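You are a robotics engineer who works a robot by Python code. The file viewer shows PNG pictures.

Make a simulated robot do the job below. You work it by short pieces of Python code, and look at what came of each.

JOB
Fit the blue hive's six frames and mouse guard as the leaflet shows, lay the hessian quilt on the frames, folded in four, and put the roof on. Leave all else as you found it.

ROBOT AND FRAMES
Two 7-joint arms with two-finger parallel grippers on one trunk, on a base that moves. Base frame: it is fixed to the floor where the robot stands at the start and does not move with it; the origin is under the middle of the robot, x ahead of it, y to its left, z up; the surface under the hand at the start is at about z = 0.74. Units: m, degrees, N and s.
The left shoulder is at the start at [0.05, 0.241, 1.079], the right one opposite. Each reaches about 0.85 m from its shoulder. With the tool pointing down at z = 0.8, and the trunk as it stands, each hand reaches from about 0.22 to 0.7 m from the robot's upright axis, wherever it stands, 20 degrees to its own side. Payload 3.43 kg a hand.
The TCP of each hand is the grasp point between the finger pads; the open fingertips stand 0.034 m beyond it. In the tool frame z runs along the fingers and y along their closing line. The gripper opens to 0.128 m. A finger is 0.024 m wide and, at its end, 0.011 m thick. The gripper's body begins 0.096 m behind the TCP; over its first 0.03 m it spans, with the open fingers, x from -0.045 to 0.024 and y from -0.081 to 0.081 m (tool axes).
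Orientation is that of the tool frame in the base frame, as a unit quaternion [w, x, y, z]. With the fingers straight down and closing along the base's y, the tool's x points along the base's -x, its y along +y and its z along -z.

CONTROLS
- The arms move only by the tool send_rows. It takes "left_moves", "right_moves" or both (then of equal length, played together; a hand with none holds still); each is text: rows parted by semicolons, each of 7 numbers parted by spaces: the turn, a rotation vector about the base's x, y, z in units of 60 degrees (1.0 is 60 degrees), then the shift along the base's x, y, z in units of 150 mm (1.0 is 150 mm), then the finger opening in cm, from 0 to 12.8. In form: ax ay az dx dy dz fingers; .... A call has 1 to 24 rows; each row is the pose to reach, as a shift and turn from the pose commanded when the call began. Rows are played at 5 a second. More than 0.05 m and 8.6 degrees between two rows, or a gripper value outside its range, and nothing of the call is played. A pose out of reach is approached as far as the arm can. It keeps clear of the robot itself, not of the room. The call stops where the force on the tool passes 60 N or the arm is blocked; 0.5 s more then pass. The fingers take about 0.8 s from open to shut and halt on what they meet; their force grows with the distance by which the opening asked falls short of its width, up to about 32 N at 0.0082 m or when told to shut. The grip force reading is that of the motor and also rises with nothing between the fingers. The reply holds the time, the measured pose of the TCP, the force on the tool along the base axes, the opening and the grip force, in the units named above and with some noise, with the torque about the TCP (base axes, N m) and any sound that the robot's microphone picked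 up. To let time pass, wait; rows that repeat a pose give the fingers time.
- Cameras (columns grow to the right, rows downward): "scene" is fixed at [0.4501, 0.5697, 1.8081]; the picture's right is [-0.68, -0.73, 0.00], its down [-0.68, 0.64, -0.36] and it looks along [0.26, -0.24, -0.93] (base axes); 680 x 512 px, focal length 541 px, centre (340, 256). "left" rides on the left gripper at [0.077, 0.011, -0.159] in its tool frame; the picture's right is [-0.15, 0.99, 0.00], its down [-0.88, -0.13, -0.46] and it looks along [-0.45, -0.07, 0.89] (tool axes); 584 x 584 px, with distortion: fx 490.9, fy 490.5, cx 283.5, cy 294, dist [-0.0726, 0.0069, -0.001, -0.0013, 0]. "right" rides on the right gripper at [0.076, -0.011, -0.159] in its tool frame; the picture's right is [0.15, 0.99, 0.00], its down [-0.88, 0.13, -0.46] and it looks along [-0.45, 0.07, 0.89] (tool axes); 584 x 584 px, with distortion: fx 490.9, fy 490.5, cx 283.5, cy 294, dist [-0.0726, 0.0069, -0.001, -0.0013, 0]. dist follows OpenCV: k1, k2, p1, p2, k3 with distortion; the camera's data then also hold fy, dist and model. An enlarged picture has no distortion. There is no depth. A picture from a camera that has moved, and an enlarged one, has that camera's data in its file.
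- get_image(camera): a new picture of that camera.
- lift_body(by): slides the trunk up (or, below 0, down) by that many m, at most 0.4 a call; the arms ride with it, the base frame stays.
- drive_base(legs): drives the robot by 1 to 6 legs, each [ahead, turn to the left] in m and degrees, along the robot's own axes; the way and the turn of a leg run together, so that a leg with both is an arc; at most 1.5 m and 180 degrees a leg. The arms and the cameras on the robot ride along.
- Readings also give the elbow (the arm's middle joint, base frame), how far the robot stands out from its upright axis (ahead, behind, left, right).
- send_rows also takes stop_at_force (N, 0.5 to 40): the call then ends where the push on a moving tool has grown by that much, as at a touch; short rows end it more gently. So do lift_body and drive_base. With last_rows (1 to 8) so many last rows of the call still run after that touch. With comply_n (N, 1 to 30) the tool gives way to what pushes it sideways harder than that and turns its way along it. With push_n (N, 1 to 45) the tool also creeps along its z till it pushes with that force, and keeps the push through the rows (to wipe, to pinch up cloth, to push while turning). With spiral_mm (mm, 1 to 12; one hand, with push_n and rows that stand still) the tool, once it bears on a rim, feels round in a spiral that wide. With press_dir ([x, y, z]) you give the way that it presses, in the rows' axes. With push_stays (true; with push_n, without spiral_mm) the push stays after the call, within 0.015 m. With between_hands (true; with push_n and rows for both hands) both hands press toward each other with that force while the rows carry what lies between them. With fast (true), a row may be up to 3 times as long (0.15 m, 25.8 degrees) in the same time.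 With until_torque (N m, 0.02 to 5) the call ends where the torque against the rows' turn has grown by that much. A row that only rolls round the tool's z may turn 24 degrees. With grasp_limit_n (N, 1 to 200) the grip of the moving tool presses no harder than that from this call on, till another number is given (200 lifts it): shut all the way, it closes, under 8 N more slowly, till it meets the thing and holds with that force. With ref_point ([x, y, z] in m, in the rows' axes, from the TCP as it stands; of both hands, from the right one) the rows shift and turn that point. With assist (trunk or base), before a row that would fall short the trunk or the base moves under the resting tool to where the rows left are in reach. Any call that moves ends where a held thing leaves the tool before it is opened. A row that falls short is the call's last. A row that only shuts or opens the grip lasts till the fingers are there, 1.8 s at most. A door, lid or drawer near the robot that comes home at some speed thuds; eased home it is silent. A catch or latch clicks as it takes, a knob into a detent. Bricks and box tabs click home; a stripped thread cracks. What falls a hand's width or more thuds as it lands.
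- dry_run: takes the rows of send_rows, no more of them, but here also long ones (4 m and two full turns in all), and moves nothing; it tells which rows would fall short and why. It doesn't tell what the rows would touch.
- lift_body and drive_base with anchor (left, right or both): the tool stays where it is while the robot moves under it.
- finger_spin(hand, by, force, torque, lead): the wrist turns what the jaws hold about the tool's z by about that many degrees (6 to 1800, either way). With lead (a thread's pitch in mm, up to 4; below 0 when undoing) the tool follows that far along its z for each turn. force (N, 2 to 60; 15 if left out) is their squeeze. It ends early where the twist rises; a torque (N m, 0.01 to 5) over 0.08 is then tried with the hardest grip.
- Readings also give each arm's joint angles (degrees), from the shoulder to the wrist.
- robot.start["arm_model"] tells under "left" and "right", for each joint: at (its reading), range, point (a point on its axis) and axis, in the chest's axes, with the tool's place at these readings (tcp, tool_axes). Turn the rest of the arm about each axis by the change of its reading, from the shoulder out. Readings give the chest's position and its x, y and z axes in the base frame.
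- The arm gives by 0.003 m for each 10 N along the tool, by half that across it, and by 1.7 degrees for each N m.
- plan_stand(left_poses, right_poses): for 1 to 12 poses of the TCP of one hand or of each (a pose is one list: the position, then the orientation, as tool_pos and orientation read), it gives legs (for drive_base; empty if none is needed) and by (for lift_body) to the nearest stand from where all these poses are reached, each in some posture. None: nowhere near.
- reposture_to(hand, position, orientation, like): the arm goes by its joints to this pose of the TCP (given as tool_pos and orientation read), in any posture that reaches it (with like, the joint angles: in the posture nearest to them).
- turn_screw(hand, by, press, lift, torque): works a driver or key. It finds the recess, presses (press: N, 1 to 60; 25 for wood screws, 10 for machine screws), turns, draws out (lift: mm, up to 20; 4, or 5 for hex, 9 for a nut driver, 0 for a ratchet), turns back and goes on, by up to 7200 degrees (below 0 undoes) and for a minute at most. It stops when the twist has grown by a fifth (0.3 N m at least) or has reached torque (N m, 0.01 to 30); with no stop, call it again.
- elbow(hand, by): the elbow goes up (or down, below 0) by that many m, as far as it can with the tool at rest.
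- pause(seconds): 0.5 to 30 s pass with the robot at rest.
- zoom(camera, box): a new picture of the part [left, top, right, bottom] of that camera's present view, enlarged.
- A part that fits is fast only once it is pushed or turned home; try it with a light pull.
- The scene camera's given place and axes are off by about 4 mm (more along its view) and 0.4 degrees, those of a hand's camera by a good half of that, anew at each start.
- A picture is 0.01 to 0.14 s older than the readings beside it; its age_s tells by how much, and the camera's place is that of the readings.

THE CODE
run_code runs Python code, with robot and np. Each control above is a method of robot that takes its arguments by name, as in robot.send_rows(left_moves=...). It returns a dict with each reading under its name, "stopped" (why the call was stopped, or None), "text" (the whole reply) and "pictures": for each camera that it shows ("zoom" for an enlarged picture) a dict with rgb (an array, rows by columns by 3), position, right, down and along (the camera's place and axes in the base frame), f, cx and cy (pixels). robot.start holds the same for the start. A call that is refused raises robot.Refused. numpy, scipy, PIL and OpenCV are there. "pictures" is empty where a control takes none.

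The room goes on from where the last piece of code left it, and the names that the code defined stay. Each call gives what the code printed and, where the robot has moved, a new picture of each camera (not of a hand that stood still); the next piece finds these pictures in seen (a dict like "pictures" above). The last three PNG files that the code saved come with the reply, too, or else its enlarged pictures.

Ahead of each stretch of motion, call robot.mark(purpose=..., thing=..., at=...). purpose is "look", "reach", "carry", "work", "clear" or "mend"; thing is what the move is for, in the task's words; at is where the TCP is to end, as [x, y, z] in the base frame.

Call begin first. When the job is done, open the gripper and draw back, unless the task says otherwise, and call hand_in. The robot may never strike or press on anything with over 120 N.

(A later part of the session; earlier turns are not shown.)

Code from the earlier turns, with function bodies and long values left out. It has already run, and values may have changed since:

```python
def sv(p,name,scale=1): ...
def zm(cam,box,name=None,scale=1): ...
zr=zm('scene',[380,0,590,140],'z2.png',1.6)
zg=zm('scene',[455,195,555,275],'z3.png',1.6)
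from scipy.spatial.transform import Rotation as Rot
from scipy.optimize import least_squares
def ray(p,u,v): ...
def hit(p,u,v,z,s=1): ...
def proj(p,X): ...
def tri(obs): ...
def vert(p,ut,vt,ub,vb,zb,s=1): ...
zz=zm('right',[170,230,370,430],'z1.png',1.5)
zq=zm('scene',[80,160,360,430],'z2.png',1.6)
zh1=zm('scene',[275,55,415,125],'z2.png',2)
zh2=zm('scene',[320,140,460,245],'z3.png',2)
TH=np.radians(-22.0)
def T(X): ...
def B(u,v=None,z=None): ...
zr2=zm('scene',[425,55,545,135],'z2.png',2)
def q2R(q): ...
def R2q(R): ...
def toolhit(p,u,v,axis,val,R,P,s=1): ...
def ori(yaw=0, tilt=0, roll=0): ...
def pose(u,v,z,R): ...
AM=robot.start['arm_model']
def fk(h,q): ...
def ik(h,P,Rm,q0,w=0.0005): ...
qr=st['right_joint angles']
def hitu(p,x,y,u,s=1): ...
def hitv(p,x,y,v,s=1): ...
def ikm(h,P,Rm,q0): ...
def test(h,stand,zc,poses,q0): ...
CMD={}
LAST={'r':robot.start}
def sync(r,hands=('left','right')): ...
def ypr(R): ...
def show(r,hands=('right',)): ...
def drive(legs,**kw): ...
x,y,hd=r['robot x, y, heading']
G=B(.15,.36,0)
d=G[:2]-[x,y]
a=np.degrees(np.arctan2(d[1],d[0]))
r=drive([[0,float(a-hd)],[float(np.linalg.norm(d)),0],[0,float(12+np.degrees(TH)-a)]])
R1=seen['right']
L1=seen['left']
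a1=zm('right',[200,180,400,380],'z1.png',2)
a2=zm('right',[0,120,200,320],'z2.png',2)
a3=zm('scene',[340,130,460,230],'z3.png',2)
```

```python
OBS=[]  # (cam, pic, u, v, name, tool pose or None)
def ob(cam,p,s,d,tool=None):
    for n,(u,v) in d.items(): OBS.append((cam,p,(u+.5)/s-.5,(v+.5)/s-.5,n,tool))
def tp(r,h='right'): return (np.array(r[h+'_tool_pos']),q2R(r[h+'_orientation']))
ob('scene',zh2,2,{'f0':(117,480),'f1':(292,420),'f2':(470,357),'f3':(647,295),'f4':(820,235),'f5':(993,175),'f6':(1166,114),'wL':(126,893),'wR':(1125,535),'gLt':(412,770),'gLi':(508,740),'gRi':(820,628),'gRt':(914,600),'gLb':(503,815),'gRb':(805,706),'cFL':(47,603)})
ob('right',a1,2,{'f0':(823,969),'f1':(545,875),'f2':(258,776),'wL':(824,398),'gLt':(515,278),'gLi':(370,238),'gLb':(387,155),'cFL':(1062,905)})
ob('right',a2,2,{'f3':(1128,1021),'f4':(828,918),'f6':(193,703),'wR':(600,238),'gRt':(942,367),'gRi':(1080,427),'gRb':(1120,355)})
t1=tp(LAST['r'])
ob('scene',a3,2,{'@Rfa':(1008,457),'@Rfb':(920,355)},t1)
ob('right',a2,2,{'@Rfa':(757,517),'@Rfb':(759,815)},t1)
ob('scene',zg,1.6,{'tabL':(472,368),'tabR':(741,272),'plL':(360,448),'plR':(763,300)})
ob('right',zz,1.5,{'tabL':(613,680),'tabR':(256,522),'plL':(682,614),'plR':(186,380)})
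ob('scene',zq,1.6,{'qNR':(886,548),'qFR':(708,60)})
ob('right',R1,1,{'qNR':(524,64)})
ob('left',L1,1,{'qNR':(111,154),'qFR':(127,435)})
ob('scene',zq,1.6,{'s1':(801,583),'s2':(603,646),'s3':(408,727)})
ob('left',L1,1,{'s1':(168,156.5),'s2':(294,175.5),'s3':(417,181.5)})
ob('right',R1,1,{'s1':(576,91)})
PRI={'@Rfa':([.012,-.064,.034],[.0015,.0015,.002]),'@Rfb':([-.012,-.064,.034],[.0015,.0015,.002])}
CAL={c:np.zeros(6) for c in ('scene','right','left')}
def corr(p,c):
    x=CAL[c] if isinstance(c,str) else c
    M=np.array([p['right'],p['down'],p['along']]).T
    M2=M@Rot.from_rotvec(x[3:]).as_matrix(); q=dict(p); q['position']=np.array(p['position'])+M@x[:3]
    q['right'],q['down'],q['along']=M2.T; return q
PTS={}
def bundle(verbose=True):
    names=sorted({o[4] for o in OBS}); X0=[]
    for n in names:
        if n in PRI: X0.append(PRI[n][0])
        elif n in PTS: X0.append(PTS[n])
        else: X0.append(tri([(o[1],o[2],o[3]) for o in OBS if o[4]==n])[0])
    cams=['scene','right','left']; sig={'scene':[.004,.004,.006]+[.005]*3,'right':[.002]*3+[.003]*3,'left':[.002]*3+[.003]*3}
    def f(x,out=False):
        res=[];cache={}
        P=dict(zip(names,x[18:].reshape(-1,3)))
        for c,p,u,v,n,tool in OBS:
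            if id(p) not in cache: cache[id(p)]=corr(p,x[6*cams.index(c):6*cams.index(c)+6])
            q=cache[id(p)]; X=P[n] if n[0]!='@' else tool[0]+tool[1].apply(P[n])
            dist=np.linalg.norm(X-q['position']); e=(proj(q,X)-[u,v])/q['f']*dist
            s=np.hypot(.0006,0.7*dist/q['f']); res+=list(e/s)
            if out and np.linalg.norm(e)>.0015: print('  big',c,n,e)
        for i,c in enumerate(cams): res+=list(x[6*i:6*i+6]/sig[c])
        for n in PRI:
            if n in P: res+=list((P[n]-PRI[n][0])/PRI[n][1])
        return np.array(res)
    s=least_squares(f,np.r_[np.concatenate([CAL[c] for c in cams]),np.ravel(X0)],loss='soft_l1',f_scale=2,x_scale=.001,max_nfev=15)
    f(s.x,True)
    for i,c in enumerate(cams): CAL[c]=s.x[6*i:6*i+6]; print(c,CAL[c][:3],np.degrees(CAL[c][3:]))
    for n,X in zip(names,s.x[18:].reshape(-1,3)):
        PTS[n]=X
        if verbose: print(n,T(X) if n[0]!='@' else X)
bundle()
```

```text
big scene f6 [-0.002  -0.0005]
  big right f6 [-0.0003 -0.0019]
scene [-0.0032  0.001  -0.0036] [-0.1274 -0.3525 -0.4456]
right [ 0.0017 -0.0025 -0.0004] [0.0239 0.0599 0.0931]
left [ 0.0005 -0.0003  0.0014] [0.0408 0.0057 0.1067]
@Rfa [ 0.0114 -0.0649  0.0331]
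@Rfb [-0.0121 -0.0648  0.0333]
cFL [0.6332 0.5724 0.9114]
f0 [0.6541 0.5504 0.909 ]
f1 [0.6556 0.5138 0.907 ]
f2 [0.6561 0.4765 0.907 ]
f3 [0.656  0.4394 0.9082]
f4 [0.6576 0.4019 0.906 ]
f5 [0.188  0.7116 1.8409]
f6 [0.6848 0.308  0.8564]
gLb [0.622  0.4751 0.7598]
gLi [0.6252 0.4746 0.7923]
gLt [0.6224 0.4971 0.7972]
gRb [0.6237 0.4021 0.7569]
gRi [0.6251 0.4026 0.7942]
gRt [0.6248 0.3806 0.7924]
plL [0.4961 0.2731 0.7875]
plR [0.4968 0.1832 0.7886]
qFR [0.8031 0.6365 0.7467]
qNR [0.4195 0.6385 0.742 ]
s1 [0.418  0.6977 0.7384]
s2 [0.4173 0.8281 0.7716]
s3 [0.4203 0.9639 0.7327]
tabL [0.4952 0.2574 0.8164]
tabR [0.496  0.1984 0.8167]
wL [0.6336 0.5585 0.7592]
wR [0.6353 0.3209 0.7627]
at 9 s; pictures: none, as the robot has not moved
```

```python
OBS[:]=[o for o in OBS if o[4] not in ('f5','f6')]
bundle(False)
c=corr(zh1,'scene'); 
print([T(hit(c,*q,.907,2)) for q in [(192,658),(363,599),(530,545),(696,491),(860,437),(1022,386),(1184,333)]])
c=corr(zh2,'scene'); 
print([T(hit(c,*q,.907,2)) for q in [(117,480),(292,420),(470,357),(647,295),(820,235),(993,175),(1166,114)]])
c=corr(zr,'scene')
for z in (.89,.90):
  for a,b in [((408,523),(181,110)),((513,488),(280,78)),((619,452),(380,48)),((722,415),(478,18))]:
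    print(T(hit(c,*a,z,1.6)),T(hit(c,*b,z,1.6)))
for tl in (12,18):
    R=ori(0,tl)
    test('right',(.1395,.3477,14.3),1.207,[(.85,.2,1.0,R),(.85,.01,.92,R),(.85,.01,1.09,R),(.757,.532,1.10,R),(.757,.532,.92,R)],qr)
```

```text
scene [-0.0034  0.0008 -0.0034] [-0.1251 -0.3407 -0.4223]
right [ 0.0016 -0.0024 -0.0001] [0.0367 0.0583 0.1149]
left [ 0.0005 -0.0002  0.0013] [0.0144 0.0019 0.1473]
[array([0.8581, 0.5542, 0.907 ]), array([0.8595, 0.5165, 0.907 ]), array([0.8599, 0.4796, 0.907 ]), array([0.8604, 0.4425, 0.907 ]), array([0.8611, 0.4056, 0.907 ]), array([0.8612, 0.369 , 0.907 ]), array([0.8618, 0.3319, 0.907 ])]
[array([0.655 , 0.5499, 0.907 ]), array([0.6553, 0.5137, 0.907 ]), array([0.656 , 0.4763, 0.907 ]), array([0.6565, 0.4389, 0.907 ]), array([0.6569, 0.402 , 0.907 ]), array([0.6574, 0.3648, 0.907 ]), array([0.658 , 0.3272, 0.907 ])]
[0.7618 0.2354 0.89  ] [0.9844 0.2364 0.89  ]
[0.7622 0.1896 0.89  ] [0.9855 0.1904 0.89  ]
[0.7629 0.1426 0.89  ] [0.9855 0.1441 0.89  ]
[0.7645 0.0961 0.89  ] [0.9857 0.0982 0.89  ]
[0.7557 0.2405 0.9   ] [0.9759 0.2414 0.9   ]
[0.7561 0.1951 0.9   ] [0.977 0.196 0.9  ]
[0.7568 0.1487 0.9   ] [0.977  0.1502 0.9   ]
[0.7584 0.1027 0.9   ] [0.9772 0.1047 0.9   ]
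   (0.85, 0.2, 1.0) [  95.   34.  -96.   55.  -91.   80. -144.] 0.0 0.0 elbow [0.55 0.04 1.23]
   (0.85, 0.01, 0.92) [  85.   51.  -93.   51.  -91.   71. -165.] 0.0 0.0 elbow [ 0.51 -0.04  1.19]
   (0.85, 0.01, 1.09) [ 106.   48.  -98.   46.  -87.   88. -168.] 0.0 0.0 elbow [ 0.51 -0.03  1.27]
   (0.757, 0.532, 1.1) [ 103.  -22.  -90.    9.  -92.   90. -135.] 0.0062 2.1 elbow [0.48 0.32 1.27]
   (0.757, 0.532, 0.92) [  84.  -22.  -90.   10. -102.   76. -132.] 0.0022 0.7 elbow [0.48 0.33 1.18]
   (0.85, 0.2, 1.0) [  95.   38.  -96.   65.  -97.   76. -137.] 0.0 0.0 elbow [0.54 0.02 1.23]
   (0.85, 0.01, 0.92) [  86.   56.  -96.   61.  -94.   64. -159.] 0.0 0.0 elbow [ 0.49 -0.07  1.19]
   (0.85, 0.01, 1.09) [ 107.   55.  -98.   58.  -90.   83. -162.] 0.0 0.0 elbow [ 0.49 -0.06  1.26]
   (0.757, 0.532, 1.1) [ 103.  -18.  -93.   21.  -93.   88. -128.] 0.0 0.0 elbow [0.49 0.31 1.27]
   (0.757, 0.532, 0.92) [  84.  -14.  -93.   30. -107.   75. -119.] 0.0 0.0 elbow [0.51 0.29 1.18]
at 9 s; pictures: none, as the robot has not moved
```

```python
def path_fn(h,wps,blend=0.05):
    """wps: list of (pos(table coords) , R or None, width or None). returns dense arrays"""
    P=[CMD[h][0]];Rs=[CMD[h][1]];W=[CMD[h][2]]
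    for w in wps:
        P.append(B(w[0])); Rs.append(w[1] if len(w)>1 and w[1] is not None else Rs[-1]); W.append(w[2] if len(w)>2 and w[2] is not None else W[-1])
    R0=Rs[0]; rv=[np.zeros(3)]
    for R in Rs[1:]:
        v=(R*R0.inv()).as_rotvec(); n=np.linalg.norm(v)
        if n>1e-6:
            alt=v*(1-2*np.pi/n)
            if np.linalg.norm(alt-rv[-1])<np.linalg.norm(v-rv[-1]): v=alt
        rv.append(v)
    K=0.30
    X=np.c_[np.array(P)-P[0],np.array(rv)*K,np.array(W)*1e-4]
    pts=[X[0]]
    for i in range(1,len(X)-1):
        a,b,c=X[i-1],X[i],X[i+1]; la=np.linalg.norm(b-a)+1e-9; lc=np.linalg.norm(c-b)+1e-9
        bl=blend[i-1] if hasattr(blend,'__len__') else blend
        p0=b+(a-b)*min(bl/la,.5); p1=b+(c-b)*min(bl/lc,.5)
        for t in np.linspace(0,1,12): pts.append((1-t)**2*p0+2*t*(1-t)*b+t*t*p1)
    pts.append(X[-1]); pts=np.array(pts); d=np.diff(pts,axis=0)
    s=np.r_[0,np.cumsum(np.maximum(np.maximum(np.linalg.norm(d[:,:3],axis=1),np.linalg.norm(d[:,3:6],axis=1)),abs(d[:,6]))+1e-9)]
    def at(f):
        x=np.array([np.interp(f*s[-1],s,pts[:,k]) for k in range(7)]); return x[:3],x[3:6]/K,x[6]*1e4
    return at,s[-1]
def prof(n):
    v=np.ones(n)
    for i in range(n): v[i]=min(1,(i+.8)/2.5,(n-i-.3)/3.0)
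    return np.cumsum(v)/v.sum(), v.max()/v.sum()
def fmt(rows): return '; '.join(' '.join('%.5f'%x for x in np.r_[np.degrees(rv)/60,d/.15,min(12.8,max(0,w))]) for d,rv,w in rows)
def go(right=None,left=None,step=.04,blend=.05,hold=0,n=None,dry=False,quiet=False,**kw):
    hs={h:path_fn(h,w,blend) for h,w in (('right',right),('left',left)) if w is not None}
    Lm=max(v[1] for v in hs.values())
    if n is None:
        n=1
        while prof(n)[1]*Lm>step: n+=1
    fs=list(prof(n)[0])+[1]*hold
    assert len(fs)<=24,('too long',len(fs))
    rows={h:[hs[h][0](f) for f in fs] for h in hs}
    args={h+'_moves':fmt(rows[h]) for h in hs}
    if dry:
        r=robot.dry_run(**args); print(len(fs),'rows;',r['text'][:600]); return r
    r=robot.send_rows(**args,**kw); after(r,rows,kw)
    if not quiet: show(r,list(hs))
    return r
def after(r,rows,kw={}):
    LAST['r']=r
    for h in rows:
        d,rv,w=rows[h][-1]; CMD[h]=[CMD[h][0]+d,Rot.from_rotvec(rv)*CMD[h][1],w]
        e=np.linalg.norm(CMD[h][0]-r[h+'_tool_pos'])
        if r['stopped'] or e>.006 or 'push_n' in kw or 'comply_n' in kw:
            print('  resync',h,round(e,4)); sync(r,[h])
def grip(right=None,left=None,n=1,**kw):
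    rows={h:[(np.zeros(3),np.zeros(3),w)]*n for h,w in (('right',right),('left',left)) if w is not None}
    r=robot.send_rows(**{h+'_moves':fmt(rows[h]) for h in rows},**kw); after(r,rows,kw); show(r,list(rows)); return r
def tcp_for(tip,R): return T(B(tip)-R.apply([0,0,.034]))
def mk(p,thing,at): robot.mark(purpose=p,thing=thing,at=[round(float(x),4) for x in B(at)])
RF=ori(0.3,20)
tgt=tcp_for([.869,.1955,.935],RF)
mk('reach','yellow frame',tcp_for([.869,.1955,.884],RF))
r=go(right=[([.76,.25,1.04],RF,4.0),(tgt,RF,3.8)],blend=.08)
```

```text
t 12.3 stopped None []
  right [0.8559 0.1969 0.9662] yaw,tilt,roll [ 0.4 19.8  0. ] w 0.0388 gf 0.0 F [-0.7 -0.5  0.1] M [0.04 0.01 0.01] q [85.1, 38.3, -85.1, 66.2, -107.8, 75.5, -136.9]
at 12 s; pictures: scene, right
```

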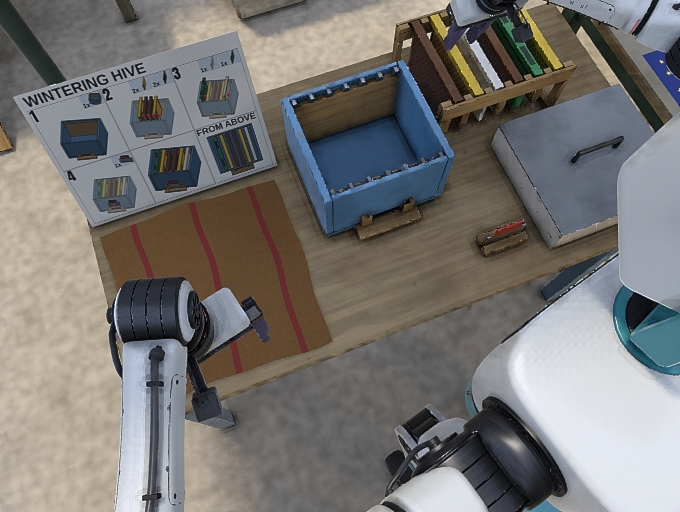

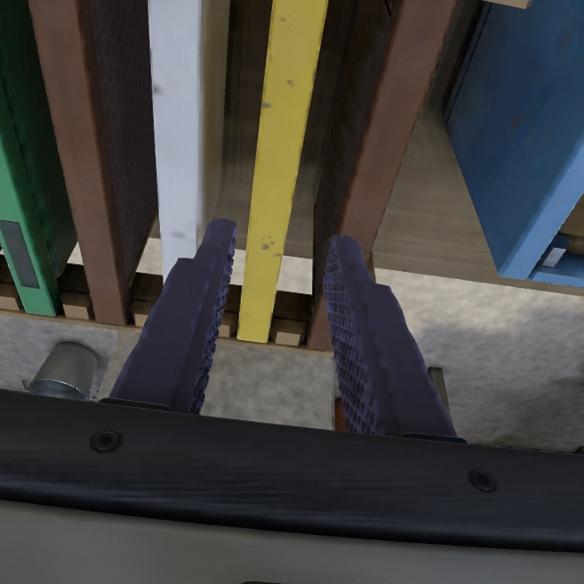

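```python
R2=seen['right']; t2=tp(LAST['r'])
b1=zm('right',[180,170,380,370],'z1.png',2)
b2=zm('right',[444,190,584,330],'z2.png',1.5)
b3=zm('scene',[400,0,520,90],'z3.png',2)
```

```text
at 12 s; pictures: z1.png, z2.png, z3.png
```

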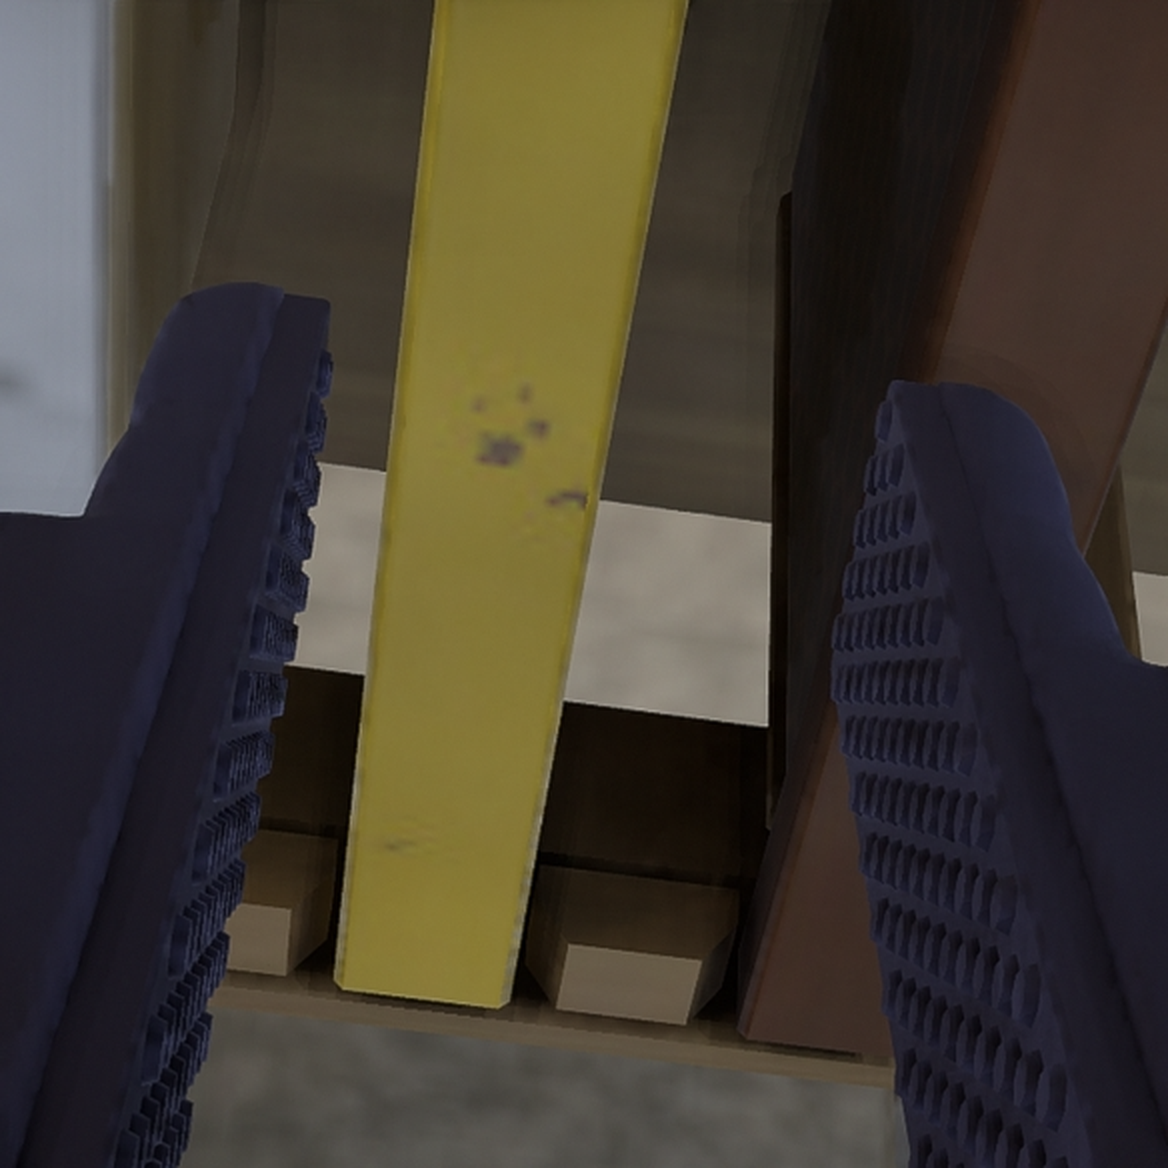

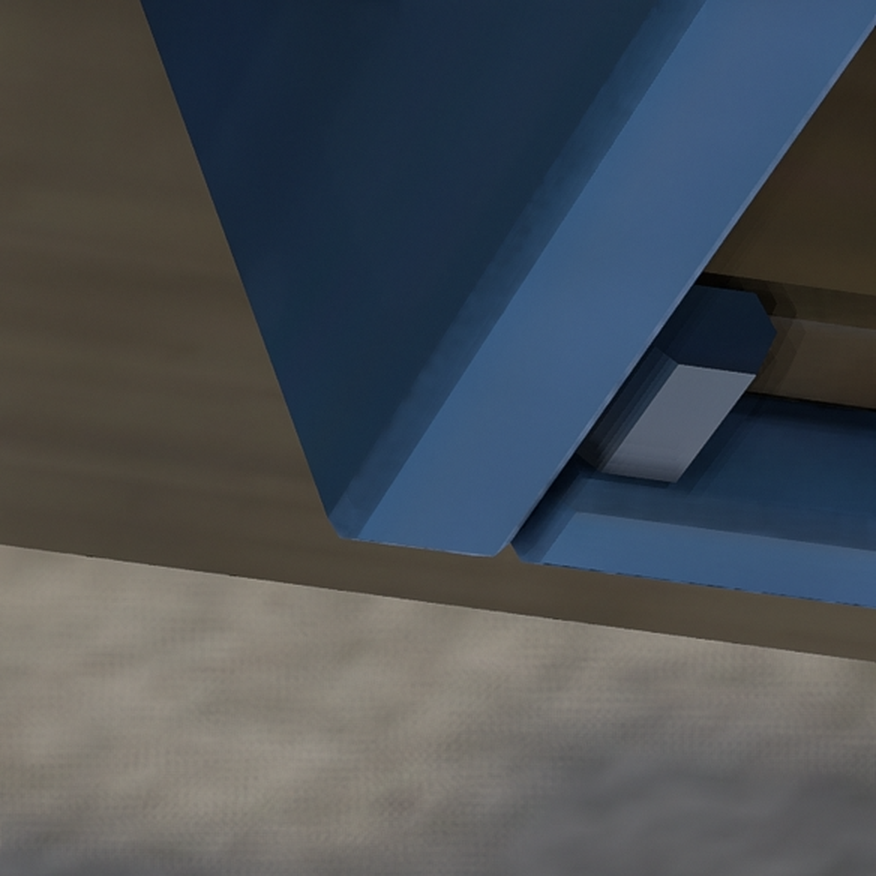

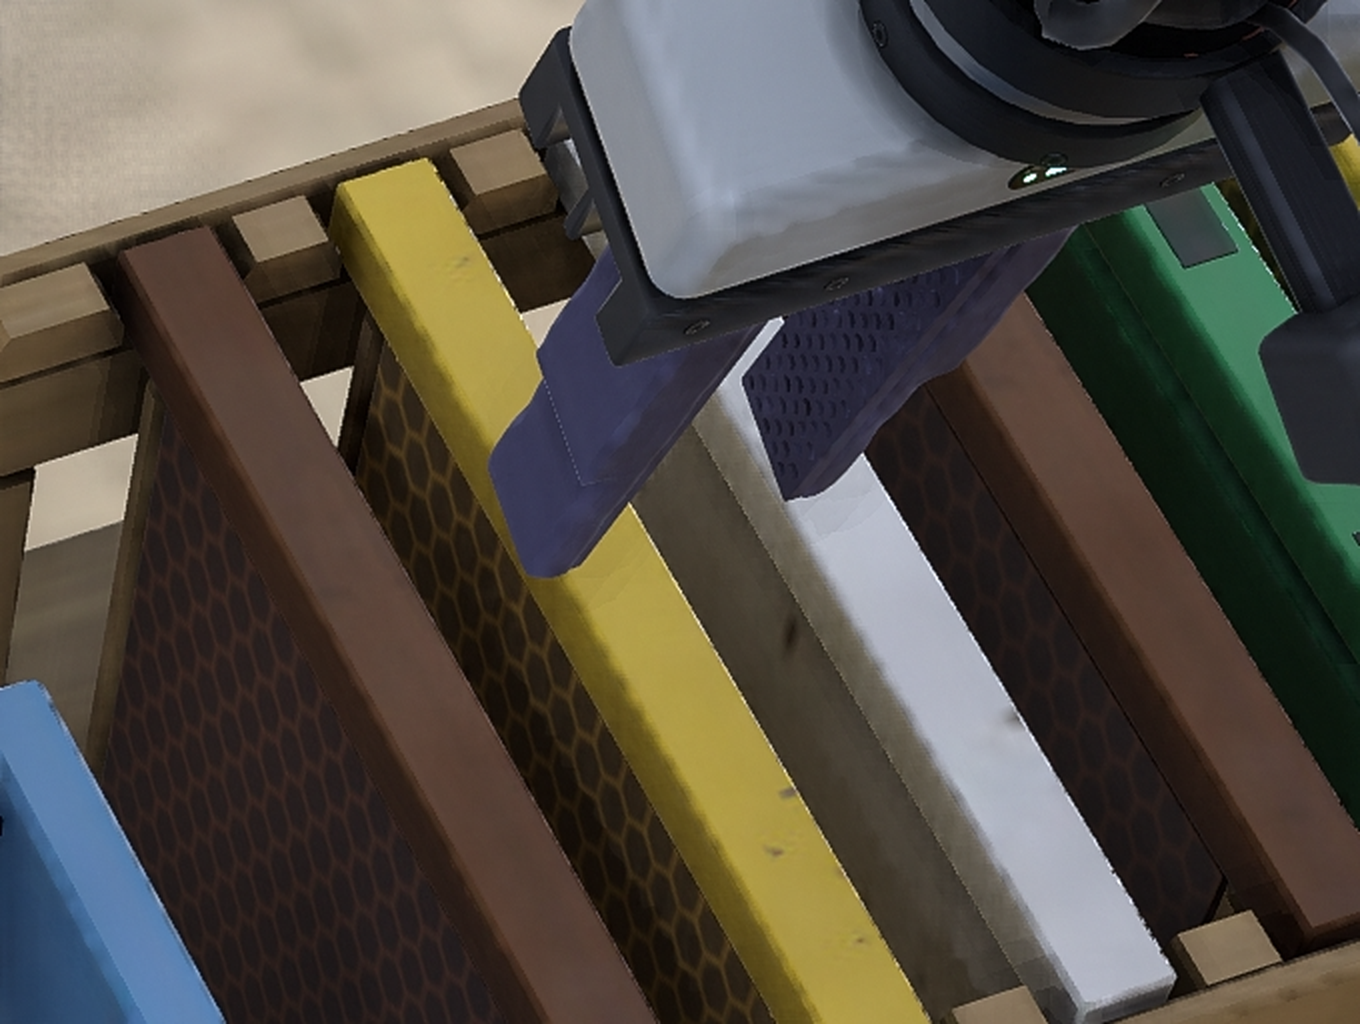

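```python
ob('right',b1,2,{'yFar':(422,999),'ySpot':(500,451),'ySp2':(398,846),'rt1':(634,953),'@Rg1':(328,300),'@Rg2':(893,381)})
OBS[:]=[o for o in OBS if o[4] not in ('@Rg1','@Rg2')]
ob('right',b1,2,{'@Rg1':(328,300)},t2); ob('scene',b3,2,{'@Rg1':(786,499)},t2)
PRI['@Rg1']=([.0114,-.0202,.0331],[.001,.001,.001])
ob('scene',b3,2,{'yFar':(382,171),'ySp2':(460,263),'rt1':(293,251),'ySp3':(774,851),'ySp4':(787,793),'wSp':(1012,717)})
ob('scene',zr,1.6,{'ySpot':(362,229)})
ob('right',R2,1,{'ySp3':(293,80),'ySp4':(266,105),'wSp':(155,91)})
ob('right',b2,1.5,{'b6':(716,370),'b6w':(637,478)})
ob('scene',zh1,2,{'b6':(1184,333),'b6w':(1165,290)})
bundle()
c=corr(b1,'right'); z=PTS['ySpot'][2]
print([T(hit(c,*q,z,2)) for q in [(432,0),(688,0),(335,985),(512,1000)]])
c=corr(R2,'right')
print([T(hit(c,*q,z)) for q in [(272,0),(327,0)]])
c=corr(zr2,'scene')
for a,b in [((335,597),(433,567)),((569,515),(663,487)),((797,441),(893,411)),((1028,366),(1119,337)),((1250,290),(1341,262))]:
    print(T(hit(c,*a,z,2)),T(hit(c,*b,z,2)))
```

```text
scene [-0.0033  0.0015 -0.0044] [-0.073  -0.3348 -0.4418]
right [ 0.0013 -0.0023 -0.001 ] [0.0036 0.0942 0.0949]
left [ 0.0004 -0.0002  0.0009] [ 0.0121 -0.0056  0.1283]
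@Rfa [ 0.0113 -0.0653  0.0328]
@Rfb [-0.0122 -0.0652  0.0329]
@Rg1 [ 0.0115 -0.02    0.0327]
b6 [0.8621 0.3319 0.9082]
b6w [0.8735 0.3316 0.9088]
cFL [0.6332 0.5721 0.9123]
f0 [0.6541 0.5502 0.9099]
f1 [0.6555 0.5136 0.908 ]
f2 [0.6559 0.4763 0.9081]
f3 [0.6558 0.4393 0.9095]
f4 [0.6572 0.4018 0.9076]
gLb [0.6217 0.4749 0.7616]
gLi [0.6249 0.4745 0.794 ]
gLt [0.6222 0.4969 0.7987]
gRb [0.6233 0.4022 0.7593]
gRi [0.6246 0.4027 0.7965]
gRt [0.6243 0.3807 0.795 ]
plL [0.4961 0.2728 0.7885]
plR [0.4967 0.1829 0.7896]
qFR [0.8034 0.6361 0.7474]
qNR [0.4195 0.6383 0.7428]
rt1 [0.9739 0.2152 0.8912]
s1 [0.418  0.6975 0.7393]
s2 [0.4206 0.8291 0.7595]
s3 [0.4202 0.9636 0.7335]
tabL [0.4952 0.2571 0.8173]
tabR [0.4959 0.1981 0.8176]
wL [0.6335 0.5583 0.7606]
wR [0.6345 0.3214 0.7658]
wSp [0.8238 0.1368 0.894 ]
yFar [0.9837 0.1926 0.8939]
ySp2 [0.9581 0.1877 0.8936]
ySp3 [0.8095 0.1925 0.8969]
ySp4 [0.8228 0.183  0.8939]
ySpot [0.9006 0.192  0.893 ]
[array([0.8554, 0.1812, 0.893 ]), array([0.8519, 0.2012, 0.893 ]), array([0.9841, 0.1829, 0.893 ]), array([0.9827, 0.2028, 0.893 ])]
[array([0.7827, 0.1804, 0.893 ]), array([0.7795, 0.2001, 0.893 ])]
[0.7602 0.2457 0.893 ] [0.7598 0.2266 0.893 ]
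[0.7614 0.1988 0.893 ] [0.7609 0.1803 0.893 ]
[0.7615 0.1532 0.893 ] [0.7613 0.1339 0.893 ]
[0.7615 0.1064 0.893 ] [0.7614 0.0879 0.893 ]
[0.7624 0.0606 0.893 ] [0.7621 0.0421 0.893 ]
at 12 s; pictures: none, as the robot has not moved
```

```python
RF=ori(0.9,20)
GZ=0.877
G=tcp_for([.875,.1915,GZ],RF)
mk('reach','yellow frame',G)
r=go(right=[(G+[0,0,.03],RF,3.5),(G,RF,3.4)],step=.02)
r=grip(right=0)
```

```text
t 13.5 stopped None []
  right [0.8643 0.1918 0.9104] yaw,tilt,roll [ 0.8 19.8 -0.2] w 0.0352 gf 0.0 F [ 0.4  0.5 -0.6] M [-0.01  0.02  0.04] q [79.9, 36.7, -86.2, 61.5, -109.1, 68.9, -138.9]
t 14.3 stopped None []
  right [0.862  0.1908 0.9098] yaw,tilt,roll [ 0.9 20.  -0.2] w 0.0198 gf 32.0 F [-0.6  0.6  0.8] M [-0.01 -0.02  0.03] q [79.9, 36.9, -86.2, 61.7, -109.2, 68.9, -138.9]
at 14 s; pictures: scene, right
```

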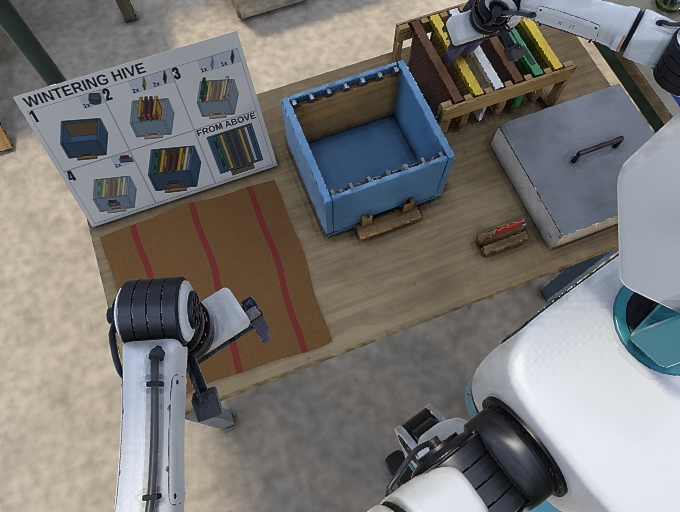

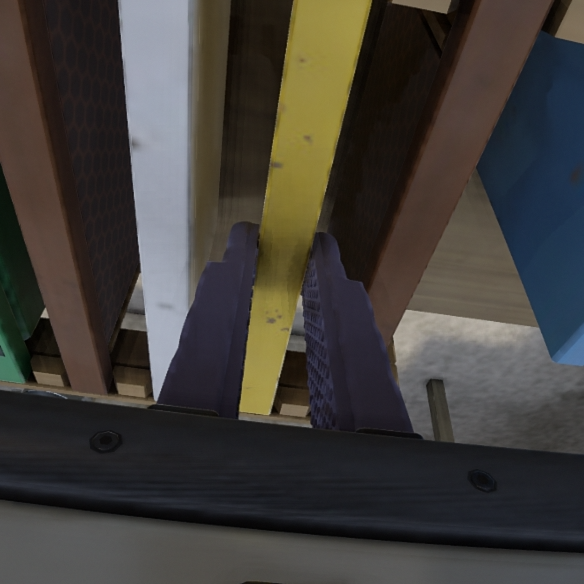

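```python
c=corr(zr2,'scene'); print('bottom',hitv(c,388,874,.199,2),hitv(c,805,738,.1065,2),hitv(c,1000,664,.060,2),hitv(c,612,802,.149,2))
HY=1.0; HC=np.array([.758,.4411])
def slot(i):
    dv=(3.5-i)*.0372; return np.array([HC[0]-dv*np.sin(np.radians(HY)),HC[1]+dv])
OFF=G-np.array([.872,.1915,.894])   # TCP from the middle of the bar's top
print(OFF)
RH=ori(HY,20)
s=slot(2); seat=np.r_[s,.910]+OFF
mk('carry','yellow frame',seat)
r=go(right=[(G+[0,0,.03],)],step=.015,quiet=True) if False else None
r=go(right=[(G+[0,0,.185],),(np.r_[seat[:2],G[2]+.178],RH)],blend=.035,step=.036)
```

```text
bottom [0.7752 0.199  0.762 ] [0.7745 0.1065 0.7627] [0.7778 0.06   0.7605] [0.7752 0.149  0.7612]
[-0.0086 -0.0002  0.0149]
t 18.0 stopped None []
  right [0.7482 0.4972 1.0867] yaw,tilt,roll [ 1.3 20.1  0.2] w 0.0197 gf 31.5 F [ 0.3  0.1 -2.9] M [0.03 0.01 0.02] q [98.6, -2.8, -84.1, 49.9, -105.0, 91.2, -115.5]
at 18 s; pictures: scene, right
```

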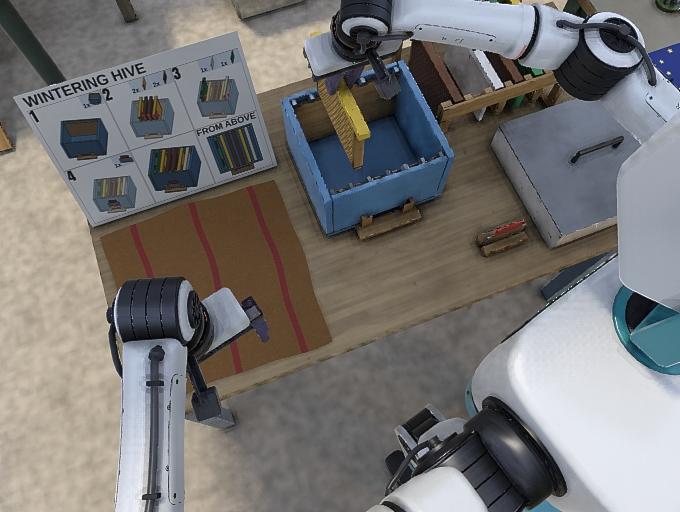

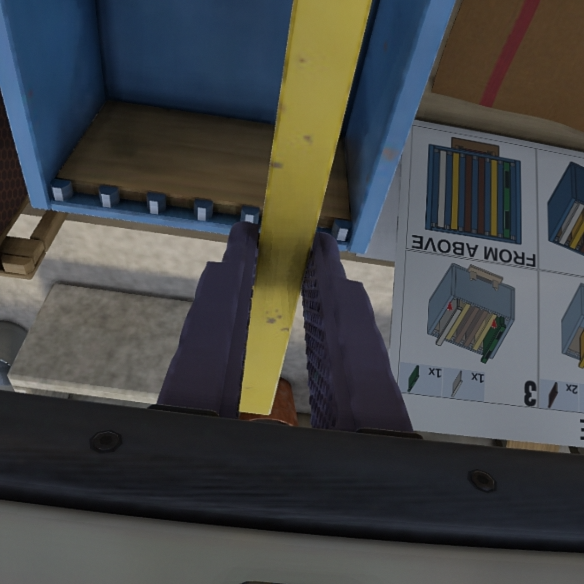

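```python
R3=seen['right']; t3=tp(LAST['r'])
c1=zm('right',[30,100,230,300],'z1.png',2)
c2=zm('right',[200,150,480,430],'z2.png',2)
c3=zm('scene',[290,60,440,205],'z3.png',2)
```

```text
at 18 s; pictures: z1.png, z2.png, z3.png
```

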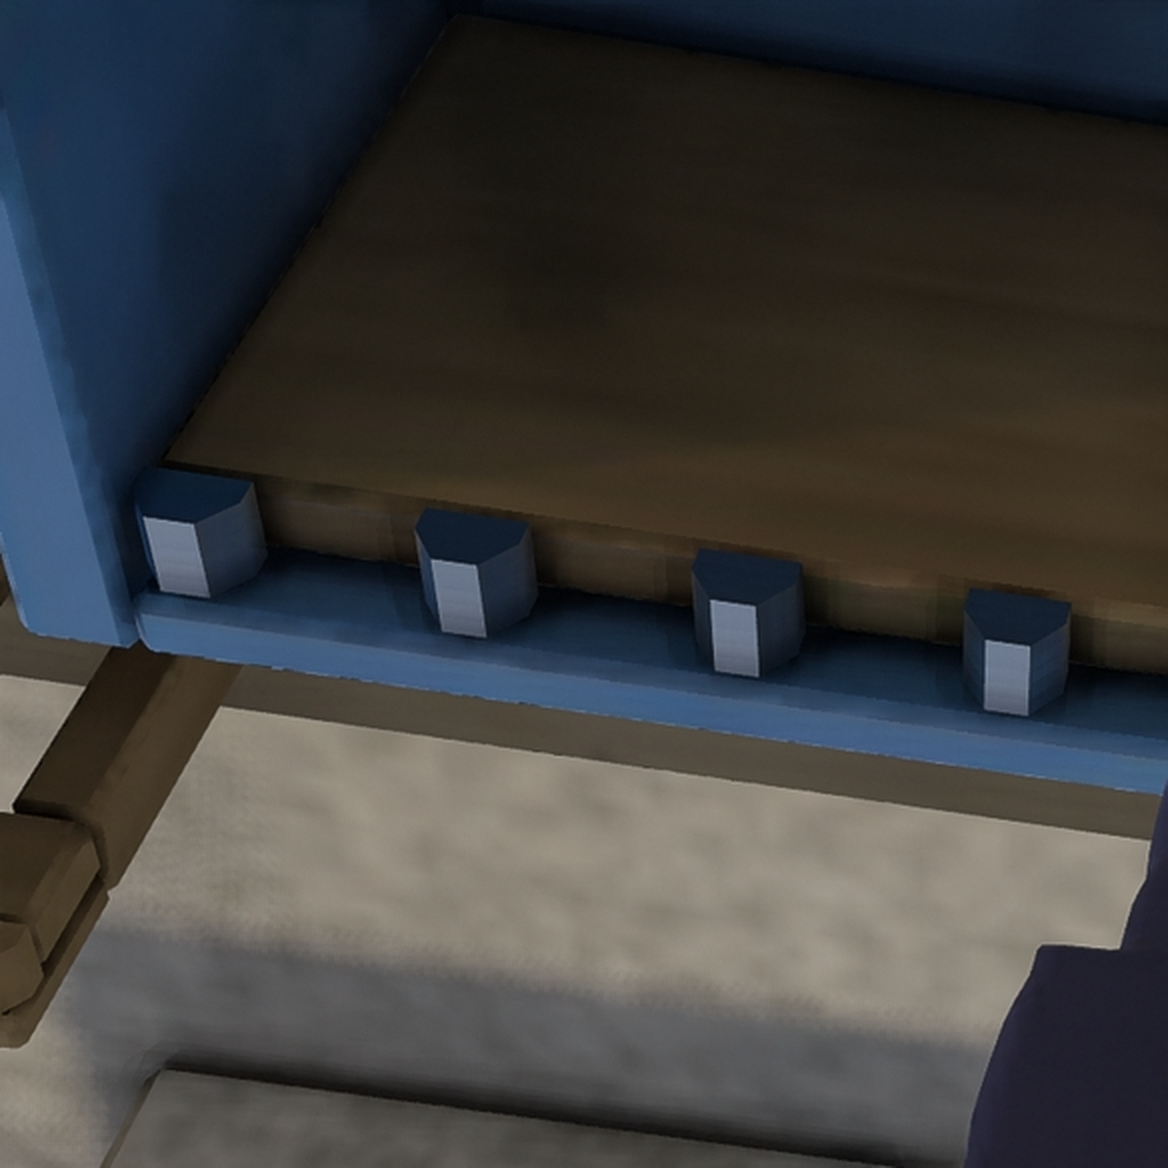

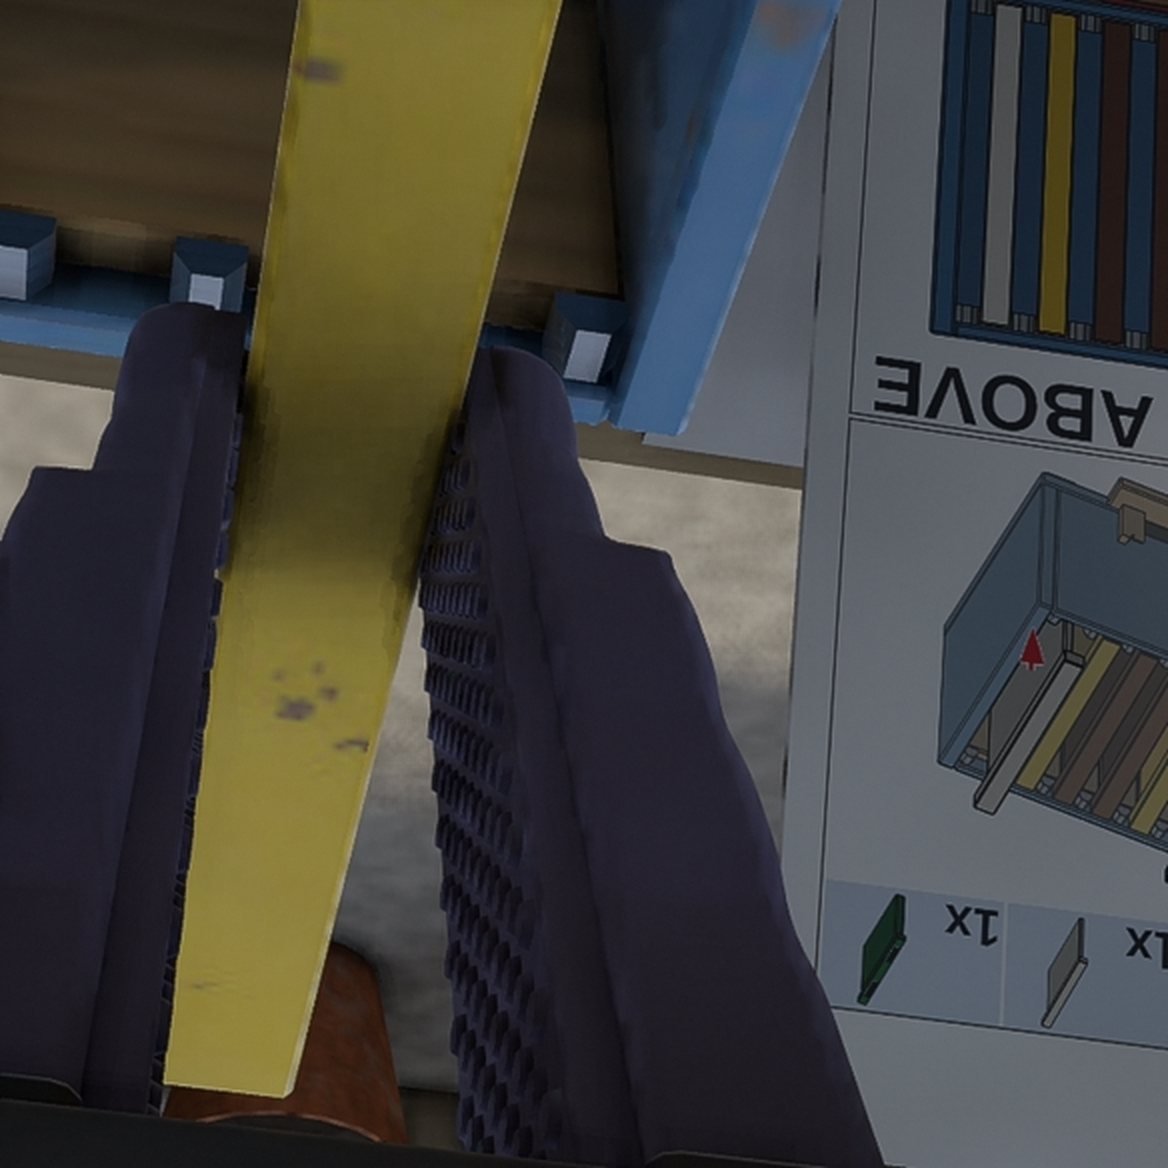

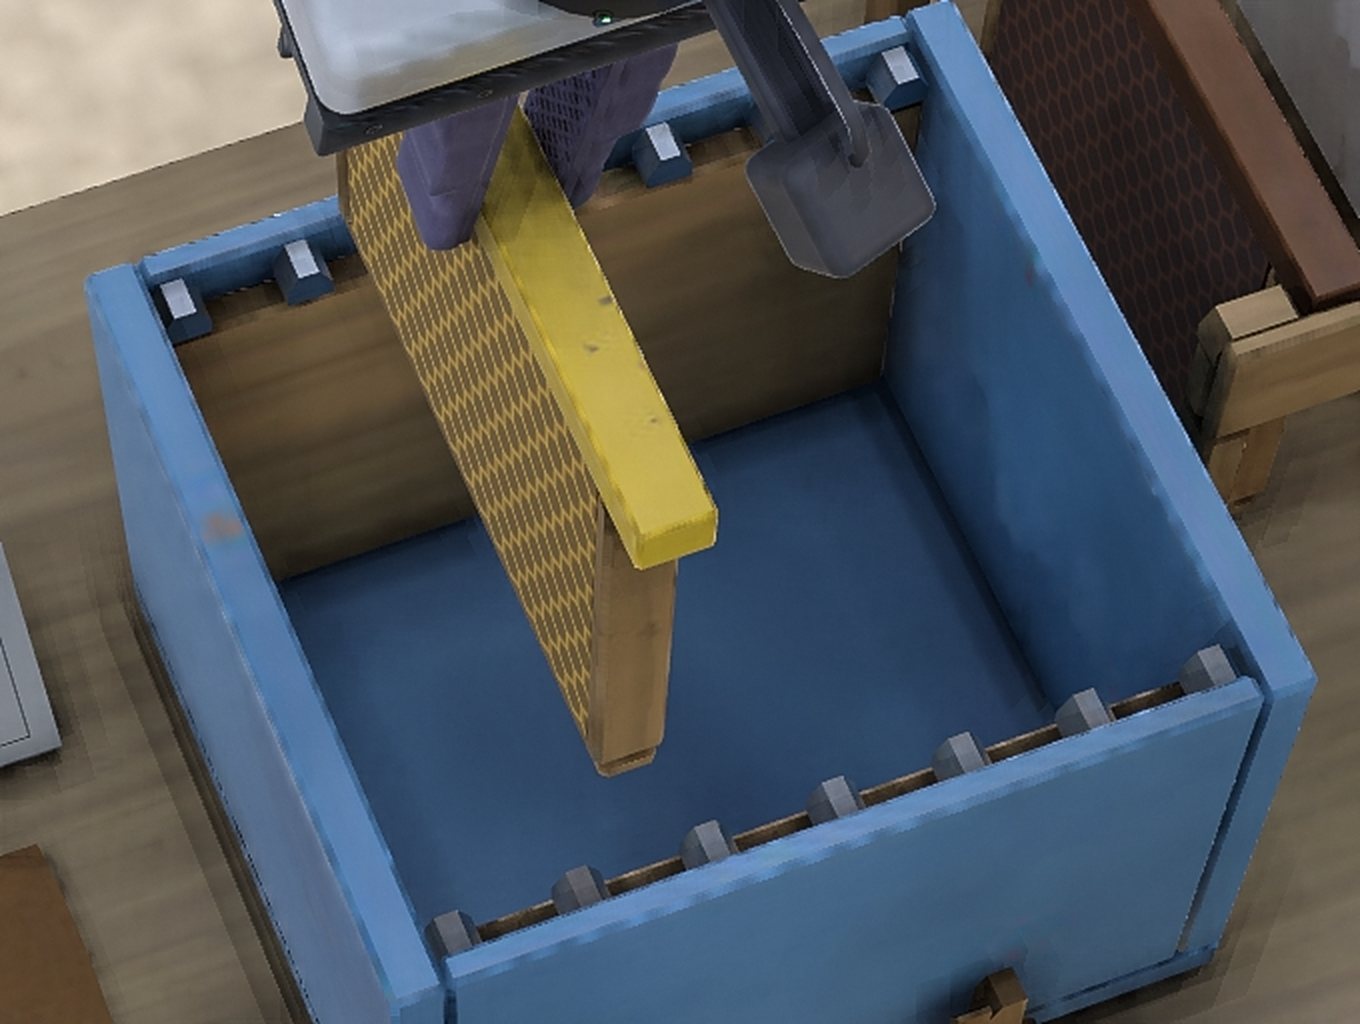

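```python
ob('right',c1,2,{'b6':(169,520),'b6w':(185,595),'b5':(455,561),'b4':(733,602),'b3':(1007,642)})
ob('right',c2,2,{'b2':(207,276),'b0':(592,334),'hSp3':(0,0)})
OBS[:]=[o for o in OBS if o[4]!='hSp3']
ob('scene',zh1,2,{'b0':(192,658),'b2':(530,545),'b3':(696,491),'b4':(860,437),'b5':(1022,386)})
ob('scene',c3,2,{'hSp4':(606,300),'hSp3':(591,349)})
ob('right',c2,2,{'hSp4':(320,69)}); ob('right',R3,1,{'hSp3':(307.5,139.5)})
bundle(False)
for n in ['b0','b2','b3','b4','b5','b6','b6w','f0','f1','f2','f3','f4','hSp4','hSp3']: print(n,T(PTS[n]))
zt=t3[0][2]-OFF[2]-.001
print(zt,'far',T(hit(corr(c2,'right'),227,1090,zt,2)),'near',T(hit(corr(c3,'scene'),677,523,zt,2)),'near bottom',T(hit(corr(c3,'scene'),630,770,zt-.133,2)))
```

```text
big scene ySpot [-0.0001 -0.0017]
  big right b5 [-0.0009  0.0014]
  big right b4 [0.0007 0.0037]
  big right b3 [0.001  0.0016]
  big right b2 [0.0011 0.0013]
  big scene b2 [0.0019 0.0005]
  big scene b3 [0.0051 0.0007]
  big scene b4 [0.0053 0.0013]
  big scene b5 [-0.0004  0.0049]
scene [0.0006 0.0057 0.0037] [ 0.2157 -0.478  -0.4209]
right [ 0.0032 -0.0028 -0.0022] [-0.1418 -0.1429 -0.14  ]
left [-0.0018  0.0005  0.0021] [-0.0256 -0.1349  0.07  ]
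b0 [0.8511 0.5543 0.9161]
b2 [0.8376 0.4837 0.9354]
b3 [0.8152 0.4536 0.9646]
b4 [0.7754 0.4369 1.0186]
b5 [0.7772 0.4099 1.0136]
b6 [0.8609 0.3325 0.9083]
b6w [0.8727 0.3325 0.9086]
f0 [0.6515 0.5494 0.9143]
f1 [0.6531 0.5133 0.9124]
f2 [0.6536 0.4764 0.9125]
f3 [0.6536 0.4398 0.9137]
f4 [0.6554 0.4026 0.9113]
hSp4 [0.6978 0.4904 1.085 ]
hSp3 [0.6892 0.4977 1.0821]
1.0707504508932792 far [0.8694 0.5024 1.0708] near [0.6458 0.4932 1.0708] near bottom [0.6614 0.4948 0.9378]
at 18 s; pictures: none, as the robot has not moved
```

```python
ZP={}
def bundle(verbose=(),nfev=60):
    names=sorted({o[4] for o in OBS}); X0=[]
    for n in names:
        if n in PRI: X0.append(PRI[n][0])
        elif n in ZP:
            o=[o for o in OBS if o[4]==n][-1]; X0.append(hit(corr(o[1],o[0]),o[2],o[3],ZP[n][0]))
        else: X0.append(tri([(corr(o[1],o[0]),o[2],o[3]) for o in OBS if o[4]==n])[0])
    cams=['scene','right','left']; sig={'scene':[.004,.004,.006]+[.005]*3,'right':[.002]*3+[.003]*3,'left':[.002]*3+[.003]*3}
    def f(x,out=False):
        res=[];cache={}
        P=dict(zip(names,x[18:].reshape(-1,3)))
        for c,p,u,v,n,tool in OBS:
            if id(p) not in cache: cache[id(p)]=corr(p,x[6*cams.index(c):6*cams.index(c)+6])
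            q=cache[id(p)]; X=P[n] if n[0]!='@' else tool[0]+tool[1].apply(P[n])
            dist=np.linalg.norm(X-q['position']); e=(proj(q,X)-[u,v])/q['f']*dist
            s=np.hypot(.0006,0.7*dist/q['f']); res+=list(e/s)
            if out and np.linalg.norm(e)>.0015: print('  big',c,n,e)
        for i,c in enumerate(cams): res+=list(x[6*i:6*i+6]/sig[c])
        for n in PRI:
            if n in P: res+=list((P[n]-PRI[n][0])/PRI[n][1])
        for g in {v[1] for v in ZP.values()}:
            zs=np.array([P[n][2] for n in ZP if n in P and ZP[n][1]==g]); res+=list((zs-zs.mean())/.0003)
        return np.array(res)
    s=least_squares(f,np.r_[np.concatenate([CAL[c] for c in cams]),np.ravel(X0)],method='lm',x_scale=.001)
    f(s.x,True)
    for i,c in enumerate(cams): CAL[c]=s.x[6*i:6*i+6]; print(c,CAL[c][:3],np.degrees(CAL[c][3:]))
    for n,X in zip(names,s.x[18:].reshape(-1,3)):
        PTS[n]=X
        if n in verbose: print(n,T(X) if n[0]!='@' else X)
for n in ['b0','b2','b3','b4','b5','b6','b6w','f0','f1','f2','f3','f4']: ZP[n]=(.908,'teeth')
CAL['scene']=np.r_[-0.0033,0.0015,-0.0044,np.radians([-0.073,-0.3348,-0.4418])]; CAL['right']=np.r_[0.0013,-0.0023,-0.001,np.radians([0.0036,0.0942,0.0949])]
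bundle(list(ZP)+['hSp4','hSp3','ySpot','yFar'])
print(zt,'far',T(hit(corr(c2,'right'),227,1090,zt,2)),'near',T(hit(corr(c3,'scene'),677,523,zt,2)),'near bottom',T(hit(corr(c3,'scene'),630,770,zt-.133,2)))
```

```text
scene [-0.0031  0.0034 -0.0024] [ 0.0098 -0.3489 -0.5635]
right [ 0.0015 -0.0029  0.0027] [-0.0039 -0.156  -0.2181]
left [ 0.0008 -0.0006  0.0015] [0.0384 0.0348 0.1442]
b0 [0.8599 0.5548 0.9044]
b2 [0.8615 0.4802 0.9044]
b3 [0.8621 0.443  0.9044]
b4 [0.8629 0.4059 0.9044]
b5 [0.8633 0.369  0.9043]
b6 [0.8644 0.3313 0.9043]
b6w [0.8763 0.3313 0.9044]
f0 [0.6564 0.5501 0.9044]
f1 [0.657  0.5133 0.9043]
f2 [0.6576 0.4759 0.9043]
f3 [0.6584 0.4386 0.9044]
f4 [0.6589 0.4014 0.9043]
hSp3 [0.6967 0.4969 1.0724]
hSp4 [0.7067 0.4892 1.0736]
yFar [0.9872 0.192  0.8901]
ySpot [0.9039 0.1913 0.8891]
1.0707504508932792 far [0.8659 0.5007 1.0708] near [0.6471 0.4949 1.0708] near bottom [0.6617 0.4966 0.9378]
at 18 s; pictures: none, as the robot has not moved
```

```python
HC=np.array([.759,.4409]); RH=ori(1.0,20)
s=slot(2); seat=np.r_[s,.908]+OFF
r=go(right=[(seat+[0,0,.024],RH)],step=.026)
d1=zm('right',[150,200,430,480],'z1.png',2)
d2=zm('scene',[305,150,395,215],'z2.png',1.6)
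```

```text
t 20.0 stopped None []
  right [0.7506 0.4966 0.9471] yaw,tilt,roll [ 1.3 20.   0.2] w 0.0197 gf 32.3 F [-0.6  1.3 -2.5] M [ 0.03  0.   -0.01] q [86.0, -1.3, -91.3, 53.1, -111.1, 79.1, -110.3]
at 20 s; pictures: scene, right, z1.png, z2.png
```

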